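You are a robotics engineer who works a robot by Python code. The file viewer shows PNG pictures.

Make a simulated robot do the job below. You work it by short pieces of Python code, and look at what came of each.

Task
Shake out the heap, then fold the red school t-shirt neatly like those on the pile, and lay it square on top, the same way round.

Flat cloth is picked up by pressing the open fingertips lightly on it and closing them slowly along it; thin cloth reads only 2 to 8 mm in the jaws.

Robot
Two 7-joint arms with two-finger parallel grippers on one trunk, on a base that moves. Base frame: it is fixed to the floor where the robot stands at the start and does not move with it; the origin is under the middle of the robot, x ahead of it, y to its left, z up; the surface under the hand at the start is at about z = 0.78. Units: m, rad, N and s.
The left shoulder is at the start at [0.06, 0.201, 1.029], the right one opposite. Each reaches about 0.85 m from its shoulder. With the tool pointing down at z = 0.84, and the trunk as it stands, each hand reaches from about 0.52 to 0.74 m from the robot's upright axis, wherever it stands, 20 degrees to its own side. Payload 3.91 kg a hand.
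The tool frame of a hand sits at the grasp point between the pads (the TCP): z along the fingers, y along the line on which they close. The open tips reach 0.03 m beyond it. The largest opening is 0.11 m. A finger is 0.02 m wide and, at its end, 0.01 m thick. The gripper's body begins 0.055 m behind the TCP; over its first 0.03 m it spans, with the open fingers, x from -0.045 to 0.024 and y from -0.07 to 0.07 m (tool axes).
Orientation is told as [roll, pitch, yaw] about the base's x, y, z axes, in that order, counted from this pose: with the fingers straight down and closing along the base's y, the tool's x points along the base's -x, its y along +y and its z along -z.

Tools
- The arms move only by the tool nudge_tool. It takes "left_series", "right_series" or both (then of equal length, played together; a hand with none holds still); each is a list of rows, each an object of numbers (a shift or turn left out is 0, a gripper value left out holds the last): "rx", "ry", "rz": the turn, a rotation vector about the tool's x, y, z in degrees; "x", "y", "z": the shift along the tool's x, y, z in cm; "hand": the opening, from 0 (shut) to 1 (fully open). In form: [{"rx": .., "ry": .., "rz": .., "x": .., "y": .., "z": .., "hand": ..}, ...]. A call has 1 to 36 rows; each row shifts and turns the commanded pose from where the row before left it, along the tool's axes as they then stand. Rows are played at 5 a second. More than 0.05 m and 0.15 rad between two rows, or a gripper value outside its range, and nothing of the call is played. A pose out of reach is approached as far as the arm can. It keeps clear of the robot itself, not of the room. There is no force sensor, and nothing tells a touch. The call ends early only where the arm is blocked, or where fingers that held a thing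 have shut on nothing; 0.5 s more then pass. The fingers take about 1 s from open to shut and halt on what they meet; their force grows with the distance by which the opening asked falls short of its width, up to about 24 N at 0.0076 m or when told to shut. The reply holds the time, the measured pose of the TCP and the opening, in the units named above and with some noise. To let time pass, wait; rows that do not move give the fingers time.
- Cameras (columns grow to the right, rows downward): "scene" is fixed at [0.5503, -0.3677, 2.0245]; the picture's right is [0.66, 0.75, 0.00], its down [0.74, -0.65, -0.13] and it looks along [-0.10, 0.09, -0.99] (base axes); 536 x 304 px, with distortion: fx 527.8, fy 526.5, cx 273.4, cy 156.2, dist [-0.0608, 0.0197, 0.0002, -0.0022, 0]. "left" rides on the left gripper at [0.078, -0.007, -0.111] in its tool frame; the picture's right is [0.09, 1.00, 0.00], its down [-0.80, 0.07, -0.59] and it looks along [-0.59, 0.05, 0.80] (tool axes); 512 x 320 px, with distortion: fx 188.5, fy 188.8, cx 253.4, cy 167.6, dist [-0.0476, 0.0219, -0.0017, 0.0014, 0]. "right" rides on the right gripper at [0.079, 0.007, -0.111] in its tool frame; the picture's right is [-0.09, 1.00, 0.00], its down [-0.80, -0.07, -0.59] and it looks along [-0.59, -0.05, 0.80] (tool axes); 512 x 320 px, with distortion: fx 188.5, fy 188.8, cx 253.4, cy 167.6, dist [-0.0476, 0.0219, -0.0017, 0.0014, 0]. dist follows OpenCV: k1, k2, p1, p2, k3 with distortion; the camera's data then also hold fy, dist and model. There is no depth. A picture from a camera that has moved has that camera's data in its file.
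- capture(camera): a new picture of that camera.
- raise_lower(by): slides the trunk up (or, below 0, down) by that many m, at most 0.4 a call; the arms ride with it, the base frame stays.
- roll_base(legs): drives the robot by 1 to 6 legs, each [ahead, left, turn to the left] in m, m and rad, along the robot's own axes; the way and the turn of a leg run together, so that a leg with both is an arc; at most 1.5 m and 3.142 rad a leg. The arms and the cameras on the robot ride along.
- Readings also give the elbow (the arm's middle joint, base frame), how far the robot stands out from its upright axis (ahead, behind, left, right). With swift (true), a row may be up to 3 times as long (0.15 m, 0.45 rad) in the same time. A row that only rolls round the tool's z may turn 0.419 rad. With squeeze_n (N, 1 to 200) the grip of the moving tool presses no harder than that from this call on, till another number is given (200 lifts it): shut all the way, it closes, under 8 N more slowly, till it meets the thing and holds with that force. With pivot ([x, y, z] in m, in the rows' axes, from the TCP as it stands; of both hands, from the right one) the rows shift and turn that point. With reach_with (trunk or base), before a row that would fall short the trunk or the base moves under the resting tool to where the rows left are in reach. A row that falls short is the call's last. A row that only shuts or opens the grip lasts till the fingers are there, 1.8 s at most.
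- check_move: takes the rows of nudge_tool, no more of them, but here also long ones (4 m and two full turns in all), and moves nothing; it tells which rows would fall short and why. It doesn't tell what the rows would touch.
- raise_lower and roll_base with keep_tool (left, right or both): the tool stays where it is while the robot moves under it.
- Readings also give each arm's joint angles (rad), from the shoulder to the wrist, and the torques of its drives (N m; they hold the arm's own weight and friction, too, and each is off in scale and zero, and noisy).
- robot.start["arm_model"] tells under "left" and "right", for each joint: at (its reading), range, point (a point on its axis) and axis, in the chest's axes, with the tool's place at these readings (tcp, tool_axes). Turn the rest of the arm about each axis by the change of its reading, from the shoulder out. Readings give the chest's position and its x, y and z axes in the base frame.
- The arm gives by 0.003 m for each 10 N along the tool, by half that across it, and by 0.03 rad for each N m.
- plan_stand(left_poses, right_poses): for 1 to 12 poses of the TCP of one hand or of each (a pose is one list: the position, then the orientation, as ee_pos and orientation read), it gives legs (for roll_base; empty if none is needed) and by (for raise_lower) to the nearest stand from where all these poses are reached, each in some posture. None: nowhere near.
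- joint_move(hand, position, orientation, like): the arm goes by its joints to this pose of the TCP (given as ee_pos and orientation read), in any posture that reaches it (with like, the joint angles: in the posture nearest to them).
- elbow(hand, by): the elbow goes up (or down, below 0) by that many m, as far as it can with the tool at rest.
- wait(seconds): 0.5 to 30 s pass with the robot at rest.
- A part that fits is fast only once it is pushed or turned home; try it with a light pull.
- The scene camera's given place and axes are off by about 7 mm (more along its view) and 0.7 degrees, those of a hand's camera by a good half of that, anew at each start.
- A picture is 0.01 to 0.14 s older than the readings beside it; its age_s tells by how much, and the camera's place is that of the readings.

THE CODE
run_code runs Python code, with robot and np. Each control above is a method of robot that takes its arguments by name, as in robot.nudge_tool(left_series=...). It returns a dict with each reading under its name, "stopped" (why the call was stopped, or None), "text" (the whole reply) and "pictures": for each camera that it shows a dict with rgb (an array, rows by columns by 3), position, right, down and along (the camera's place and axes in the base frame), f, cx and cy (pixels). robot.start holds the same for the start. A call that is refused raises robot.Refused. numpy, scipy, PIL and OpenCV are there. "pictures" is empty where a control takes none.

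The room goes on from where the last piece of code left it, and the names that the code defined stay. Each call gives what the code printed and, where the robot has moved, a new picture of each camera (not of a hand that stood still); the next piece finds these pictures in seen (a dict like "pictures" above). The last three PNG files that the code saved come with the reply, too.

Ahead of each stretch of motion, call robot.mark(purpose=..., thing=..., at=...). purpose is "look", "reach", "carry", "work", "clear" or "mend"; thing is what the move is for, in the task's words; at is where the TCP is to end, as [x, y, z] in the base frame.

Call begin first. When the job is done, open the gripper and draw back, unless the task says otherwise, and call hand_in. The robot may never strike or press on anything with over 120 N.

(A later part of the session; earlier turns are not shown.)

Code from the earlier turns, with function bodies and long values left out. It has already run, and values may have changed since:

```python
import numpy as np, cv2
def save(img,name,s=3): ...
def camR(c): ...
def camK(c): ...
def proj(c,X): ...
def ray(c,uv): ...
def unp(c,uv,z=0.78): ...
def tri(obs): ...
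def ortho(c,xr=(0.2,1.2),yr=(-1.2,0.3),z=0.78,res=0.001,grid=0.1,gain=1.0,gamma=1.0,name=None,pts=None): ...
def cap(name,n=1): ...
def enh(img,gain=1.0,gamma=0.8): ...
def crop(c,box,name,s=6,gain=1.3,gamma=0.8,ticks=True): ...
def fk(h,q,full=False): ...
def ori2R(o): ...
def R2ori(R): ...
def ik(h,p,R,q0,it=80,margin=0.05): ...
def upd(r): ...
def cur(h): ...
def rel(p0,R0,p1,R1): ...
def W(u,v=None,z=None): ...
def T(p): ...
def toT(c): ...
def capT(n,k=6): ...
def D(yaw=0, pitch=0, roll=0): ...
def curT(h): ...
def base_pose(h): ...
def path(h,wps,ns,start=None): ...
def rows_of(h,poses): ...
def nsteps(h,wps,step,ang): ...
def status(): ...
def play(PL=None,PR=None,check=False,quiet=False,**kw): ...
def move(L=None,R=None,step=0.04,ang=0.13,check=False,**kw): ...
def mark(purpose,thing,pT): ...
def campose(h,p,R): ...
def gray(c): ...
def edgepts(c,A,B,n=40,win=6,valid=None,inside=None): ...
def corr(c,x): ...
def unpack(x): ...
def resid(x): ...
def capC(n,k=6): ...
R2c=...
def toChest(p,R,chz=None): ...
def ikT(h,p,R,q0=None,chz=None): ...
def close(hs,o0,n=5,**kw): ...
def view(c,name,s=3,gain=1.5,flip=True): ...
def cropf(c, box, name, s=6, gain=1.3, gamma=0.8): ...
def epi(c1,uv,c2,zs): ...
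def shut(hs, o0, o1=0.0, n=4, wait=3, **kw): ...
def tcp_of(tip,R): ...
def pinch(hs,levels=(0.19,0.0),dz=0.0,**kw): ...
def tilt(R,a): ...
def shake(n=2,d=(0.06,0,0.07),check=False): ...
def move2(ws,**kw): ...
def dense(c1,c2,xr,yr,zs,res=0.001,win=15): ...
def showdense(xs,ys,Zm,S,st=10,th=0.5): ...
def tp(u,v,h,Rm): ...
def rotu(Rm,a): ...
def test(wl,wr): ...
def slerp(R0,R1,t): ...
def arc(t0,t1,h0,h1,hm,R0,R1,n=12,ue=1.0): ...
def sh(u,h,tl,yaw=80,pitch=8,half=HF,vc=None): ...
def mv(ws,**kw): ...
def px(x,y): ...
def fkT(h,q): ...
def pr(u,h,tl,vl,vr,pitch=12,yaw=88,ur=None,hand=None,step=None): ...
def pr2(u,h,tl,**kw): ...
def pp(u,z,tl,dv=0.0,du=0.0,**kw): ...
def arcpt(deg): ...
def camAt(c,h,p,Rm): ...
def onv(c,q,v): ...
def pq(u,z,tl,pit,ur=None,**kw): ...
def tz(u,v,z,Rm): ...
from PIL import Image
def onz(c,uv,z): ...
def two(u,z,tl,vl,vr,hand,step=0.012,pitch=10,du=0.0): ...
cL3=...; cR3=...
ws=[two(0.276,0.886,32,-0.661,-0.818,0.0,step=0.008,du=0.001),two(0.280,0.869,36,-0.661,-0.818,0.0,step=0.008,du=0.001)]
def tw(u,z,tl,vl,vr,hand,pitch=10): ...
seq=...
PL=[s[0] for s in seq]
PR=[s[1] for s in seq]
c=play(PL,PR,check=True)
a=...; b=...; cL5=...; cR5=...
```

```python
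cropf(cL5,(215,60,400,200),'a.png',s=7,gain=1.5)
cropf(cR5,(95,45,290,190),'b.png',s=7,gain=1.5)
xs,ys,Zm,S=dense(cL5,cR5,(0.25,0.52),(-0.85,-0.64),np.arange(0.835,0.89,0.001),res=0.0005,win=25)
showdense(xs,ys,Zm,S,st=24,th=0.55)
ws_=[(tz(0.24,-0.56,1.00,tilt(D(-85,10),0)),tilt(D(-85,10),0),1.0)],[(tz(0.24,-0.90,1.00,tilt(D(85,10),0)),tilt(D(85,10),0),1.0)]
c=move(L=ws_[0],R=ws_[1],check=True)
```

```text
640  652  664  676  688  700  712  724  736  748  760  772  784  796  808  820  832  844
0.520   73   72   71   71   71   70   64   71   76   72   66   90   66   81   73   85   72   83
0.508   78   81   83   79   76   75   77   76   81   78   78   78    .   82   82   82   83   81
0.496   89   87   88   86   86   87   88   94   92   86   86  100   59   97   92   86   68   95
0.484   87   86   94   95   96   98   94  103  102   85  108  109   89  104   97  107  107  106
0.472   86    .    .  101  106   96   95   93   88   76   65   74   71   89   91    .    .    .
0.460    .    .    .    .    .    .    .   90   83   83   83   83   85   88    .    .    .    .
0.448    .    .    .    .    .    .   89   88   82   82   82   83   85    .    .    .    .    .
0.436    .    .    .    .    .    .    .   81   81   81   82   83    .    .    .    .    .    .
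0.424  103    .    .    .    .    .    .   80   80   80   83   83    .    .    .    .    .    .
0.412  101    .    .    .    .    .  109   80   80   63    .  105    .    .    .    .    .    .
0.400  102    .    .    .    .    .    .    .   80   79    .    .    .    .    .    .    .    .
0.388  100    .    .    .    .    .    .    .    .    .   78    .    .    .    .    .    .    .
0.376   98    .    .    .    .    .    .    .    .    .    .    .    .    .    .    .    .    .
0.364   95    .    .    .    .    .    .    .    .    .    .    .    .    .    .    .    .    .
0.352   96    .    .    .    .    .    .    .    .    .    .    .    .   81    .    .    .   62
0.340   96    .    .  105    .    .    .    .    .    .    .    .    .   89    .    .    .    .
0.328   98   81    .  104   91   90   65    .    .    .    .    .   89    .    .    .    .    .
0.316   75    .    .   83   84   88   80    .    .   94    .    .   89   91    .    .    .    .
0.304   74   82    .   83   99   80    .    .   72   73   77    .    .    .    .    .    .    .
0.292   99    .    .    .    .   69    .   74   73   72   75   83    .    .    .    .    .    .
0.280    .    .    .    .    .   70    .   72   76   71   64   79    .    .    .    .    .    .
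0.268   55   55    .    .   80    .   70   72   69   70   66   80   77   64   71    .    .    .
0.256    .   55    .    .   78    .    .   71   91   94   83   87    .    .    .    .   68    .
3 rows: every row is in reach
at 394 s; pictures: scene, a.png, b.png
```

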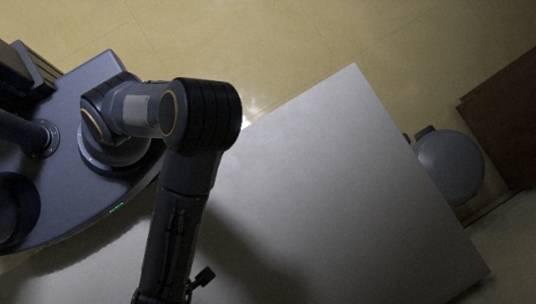

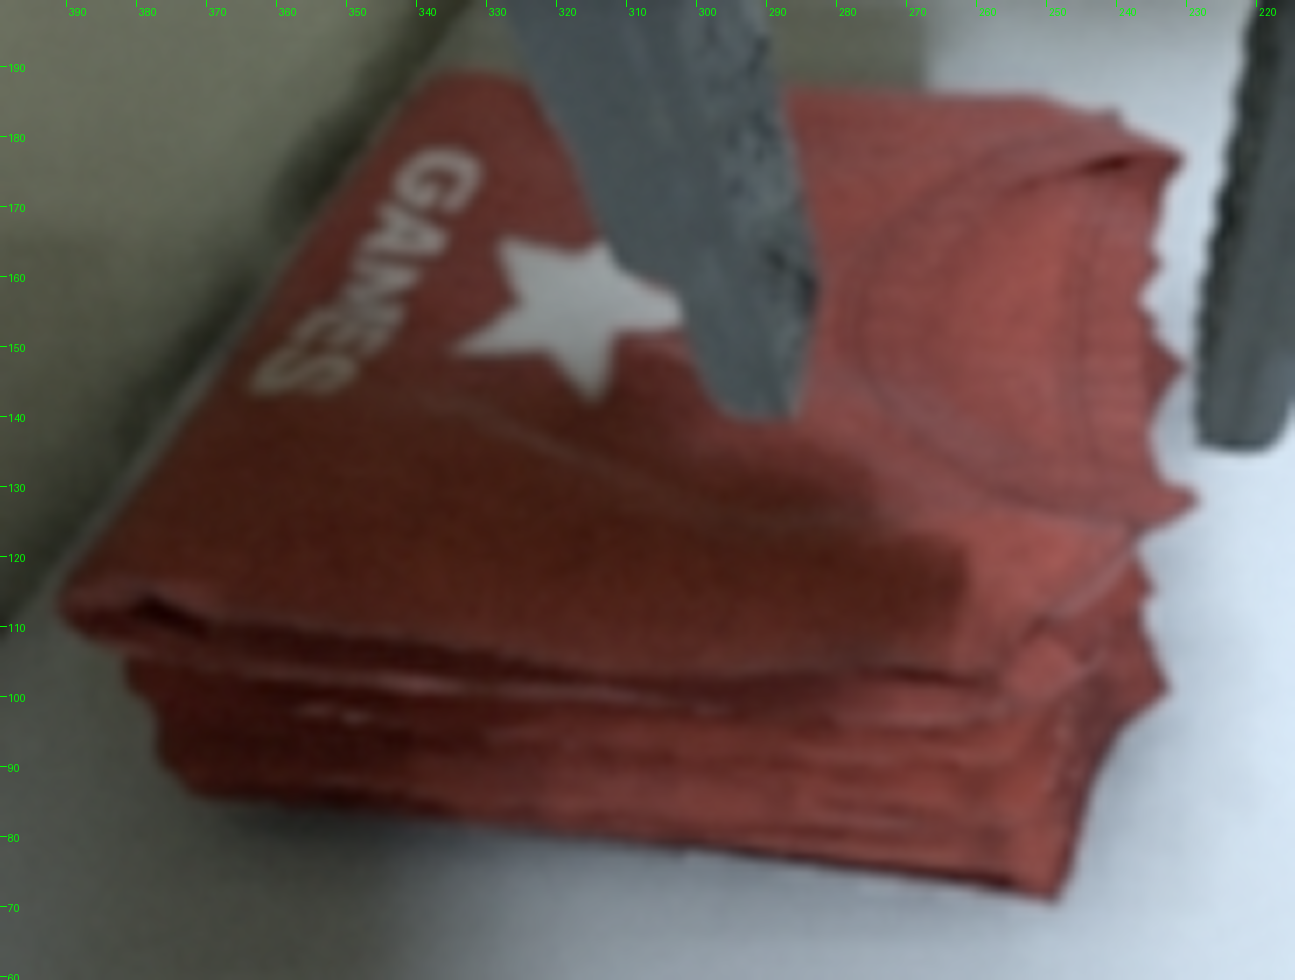

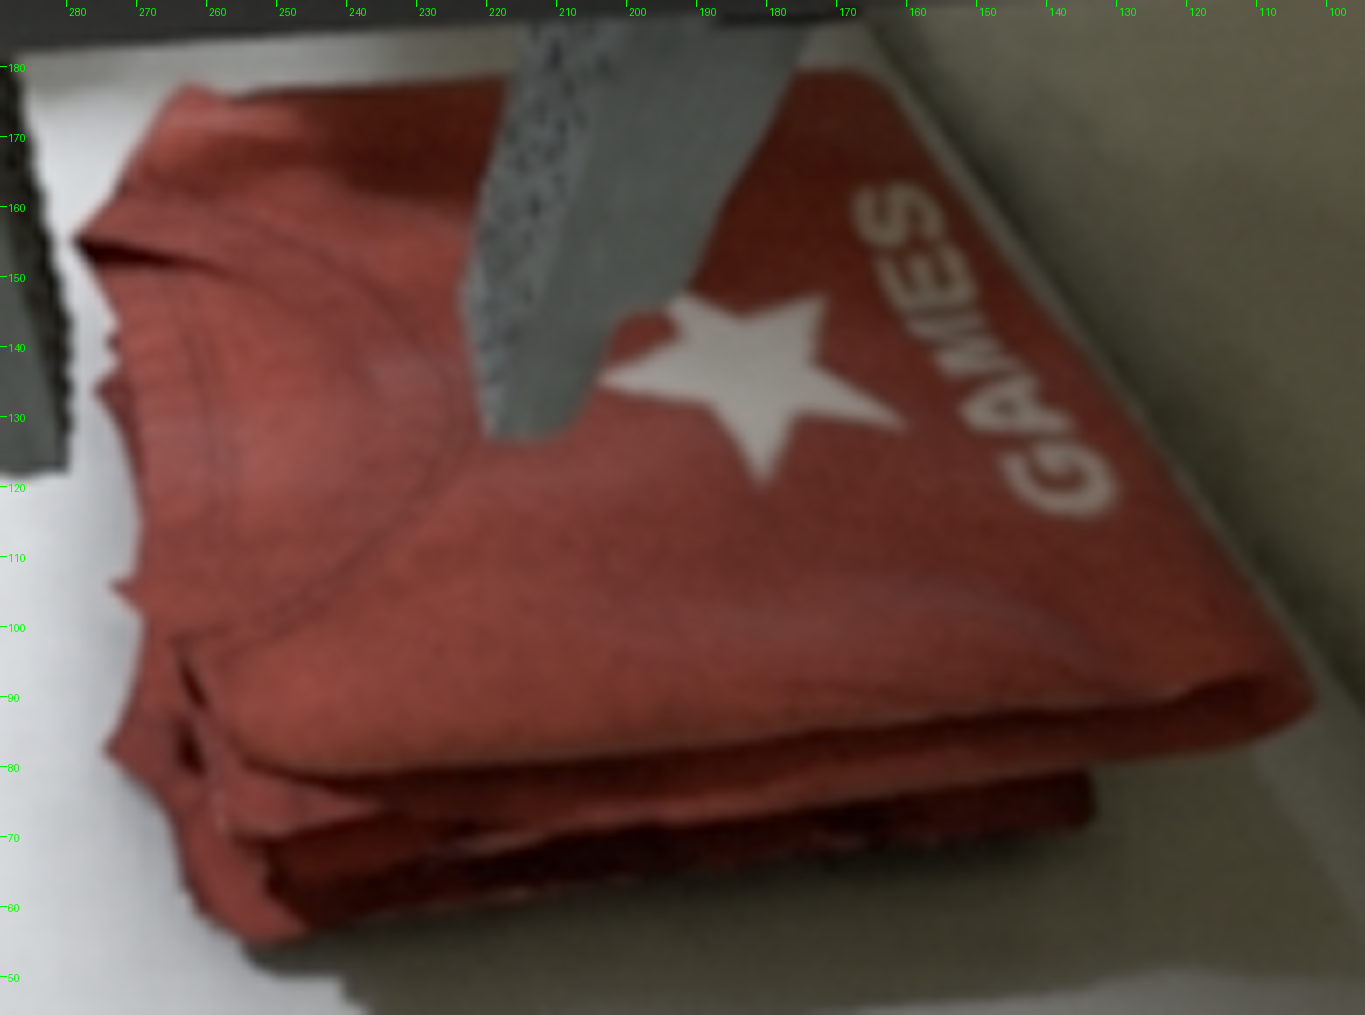

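```python
A_=tilt(D(-87,10),0); B_=tilt(D(87,10),0)
Lw=[(tz(0.245,-0.585,1.015,A_),A_,1.0,0.02)]; Rw=[(tz(0.245,-0.855,1.015,B_),B_,1.0,0.02)]
c=move(L=Lw,R=Rw,check=True)
if 'every row' in c['text']:
    mark('clear','red school t-shirt',Rw[0][0])
    r=move(L=Lw,R=Rw)
    cL6=capC('left',6); cR6=capC('right',6)
    view(cL6,'L.png',2,1.5); view(cR6,'R.png',2,1.5)
    a=ortho(R2c,xr=(0.22,0.56),yr=(-0.87,-0.61),z=0.838,res=0.0005,grid=0.02,gain=1.8)
    b=ortho(cL6,xr=(0.22,0.56),yr=(-0.87,-0.61),z=0.861,res=0.0005,grid=0.02,gain=1.6)
    d=ortho(cR6,xr=(0.22,0.56),yr=(-0.87,-0.61),z=0.861,res=0.0005,grid=0.02,gain=1.6)
    Image.fromarray(np.hstack([a,b,d])).save('o.png')
```

```text
4 rows: every row is in reach
left pT [ 0.2448 -0.5796  1.0437] ypr [-87.1  10.   -0.1] open 0.1096 q [0.283, 0.34, 0.665, 1.897, -0.429, 1.072, -0.941] elb [ 0.01 -0.37  1.37]
right pT [ 0.2436 -0.8597  1.0444] ypr [86.8 10.1 -0.1] open 0.1099 q [0.323, 0.297, 0.639, 1.913, -0.398, 1.063, -1.007] elb [-0.   -1.05  1.37]
t 396.0 chest [-0.154 -0.711  1.077] stopped None
at 396 s; pictures: scene, right, left, L.png, R.png, o.png
```

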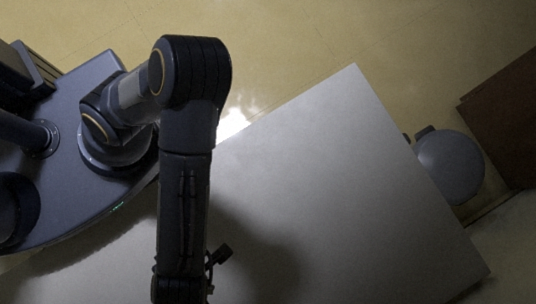

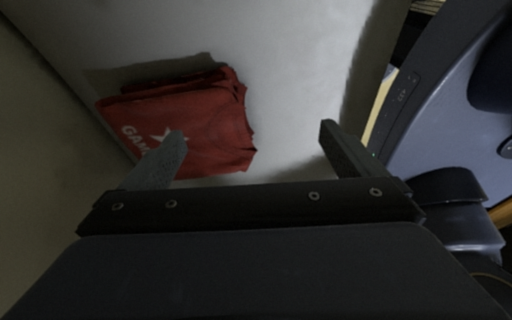

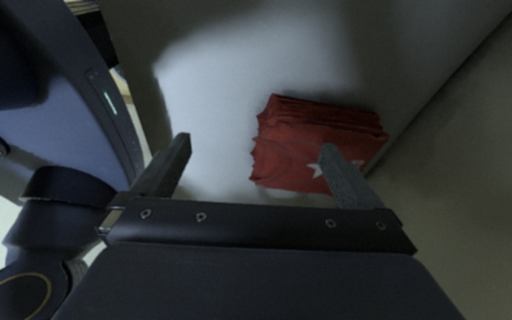

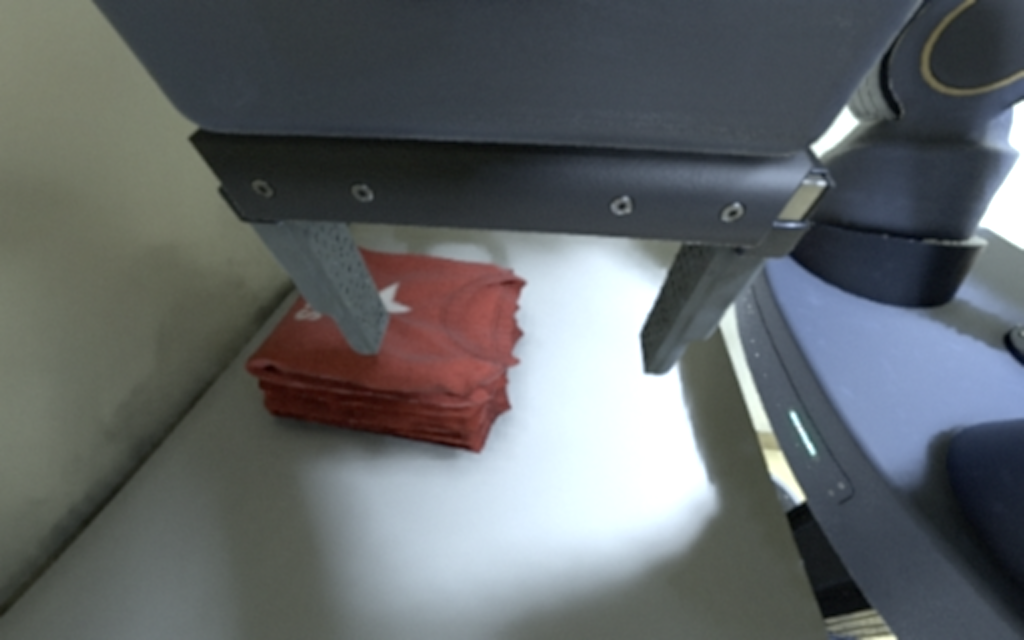

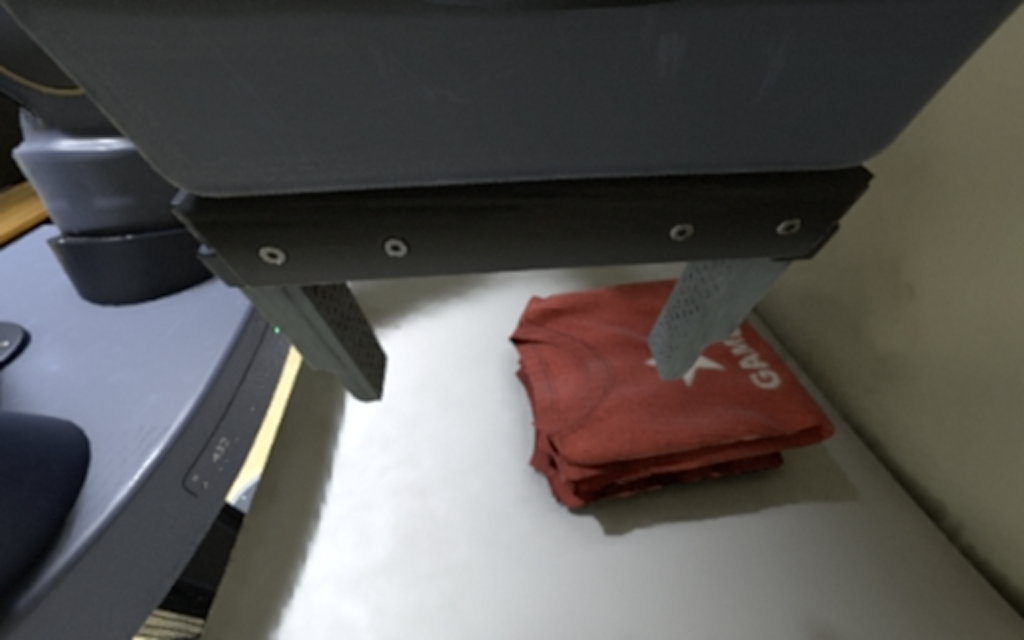

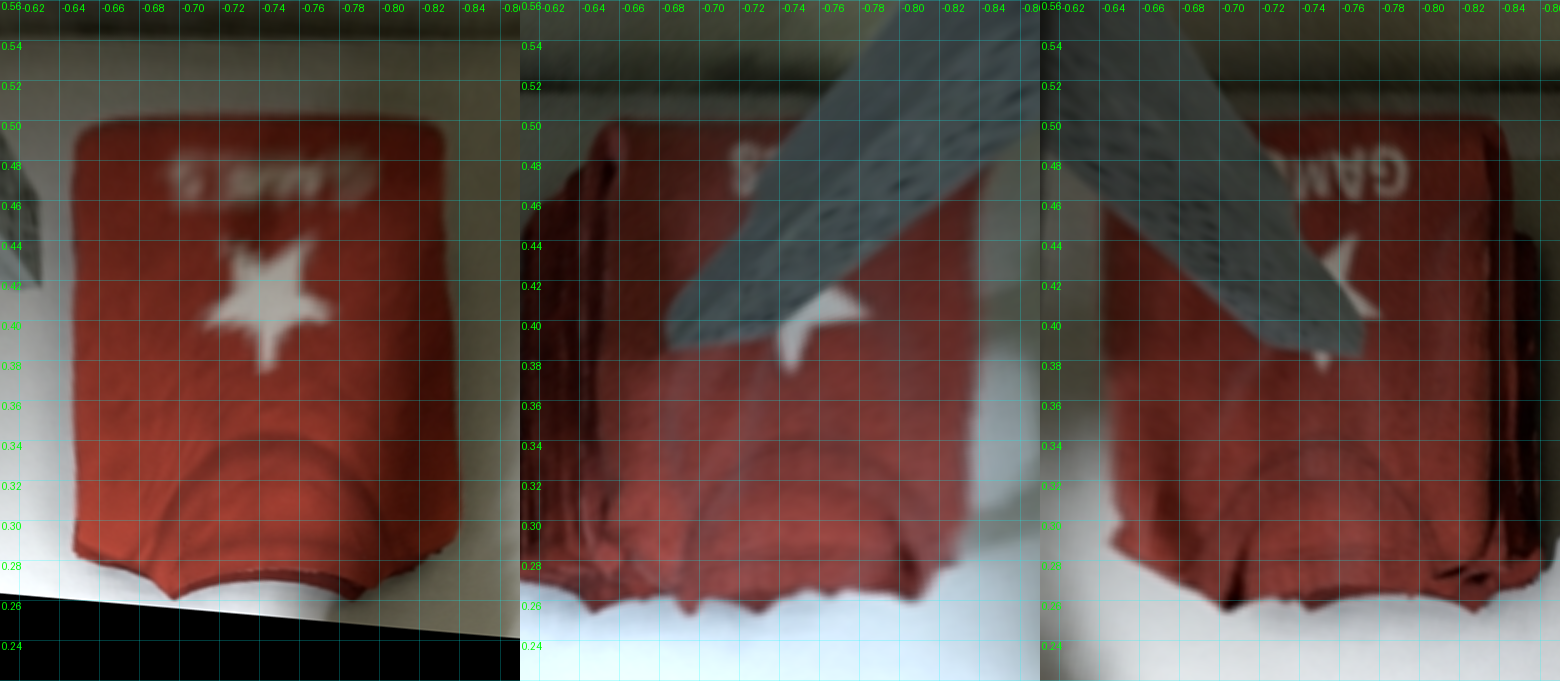

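Request:
hand_in()

```text
Handed in.
```

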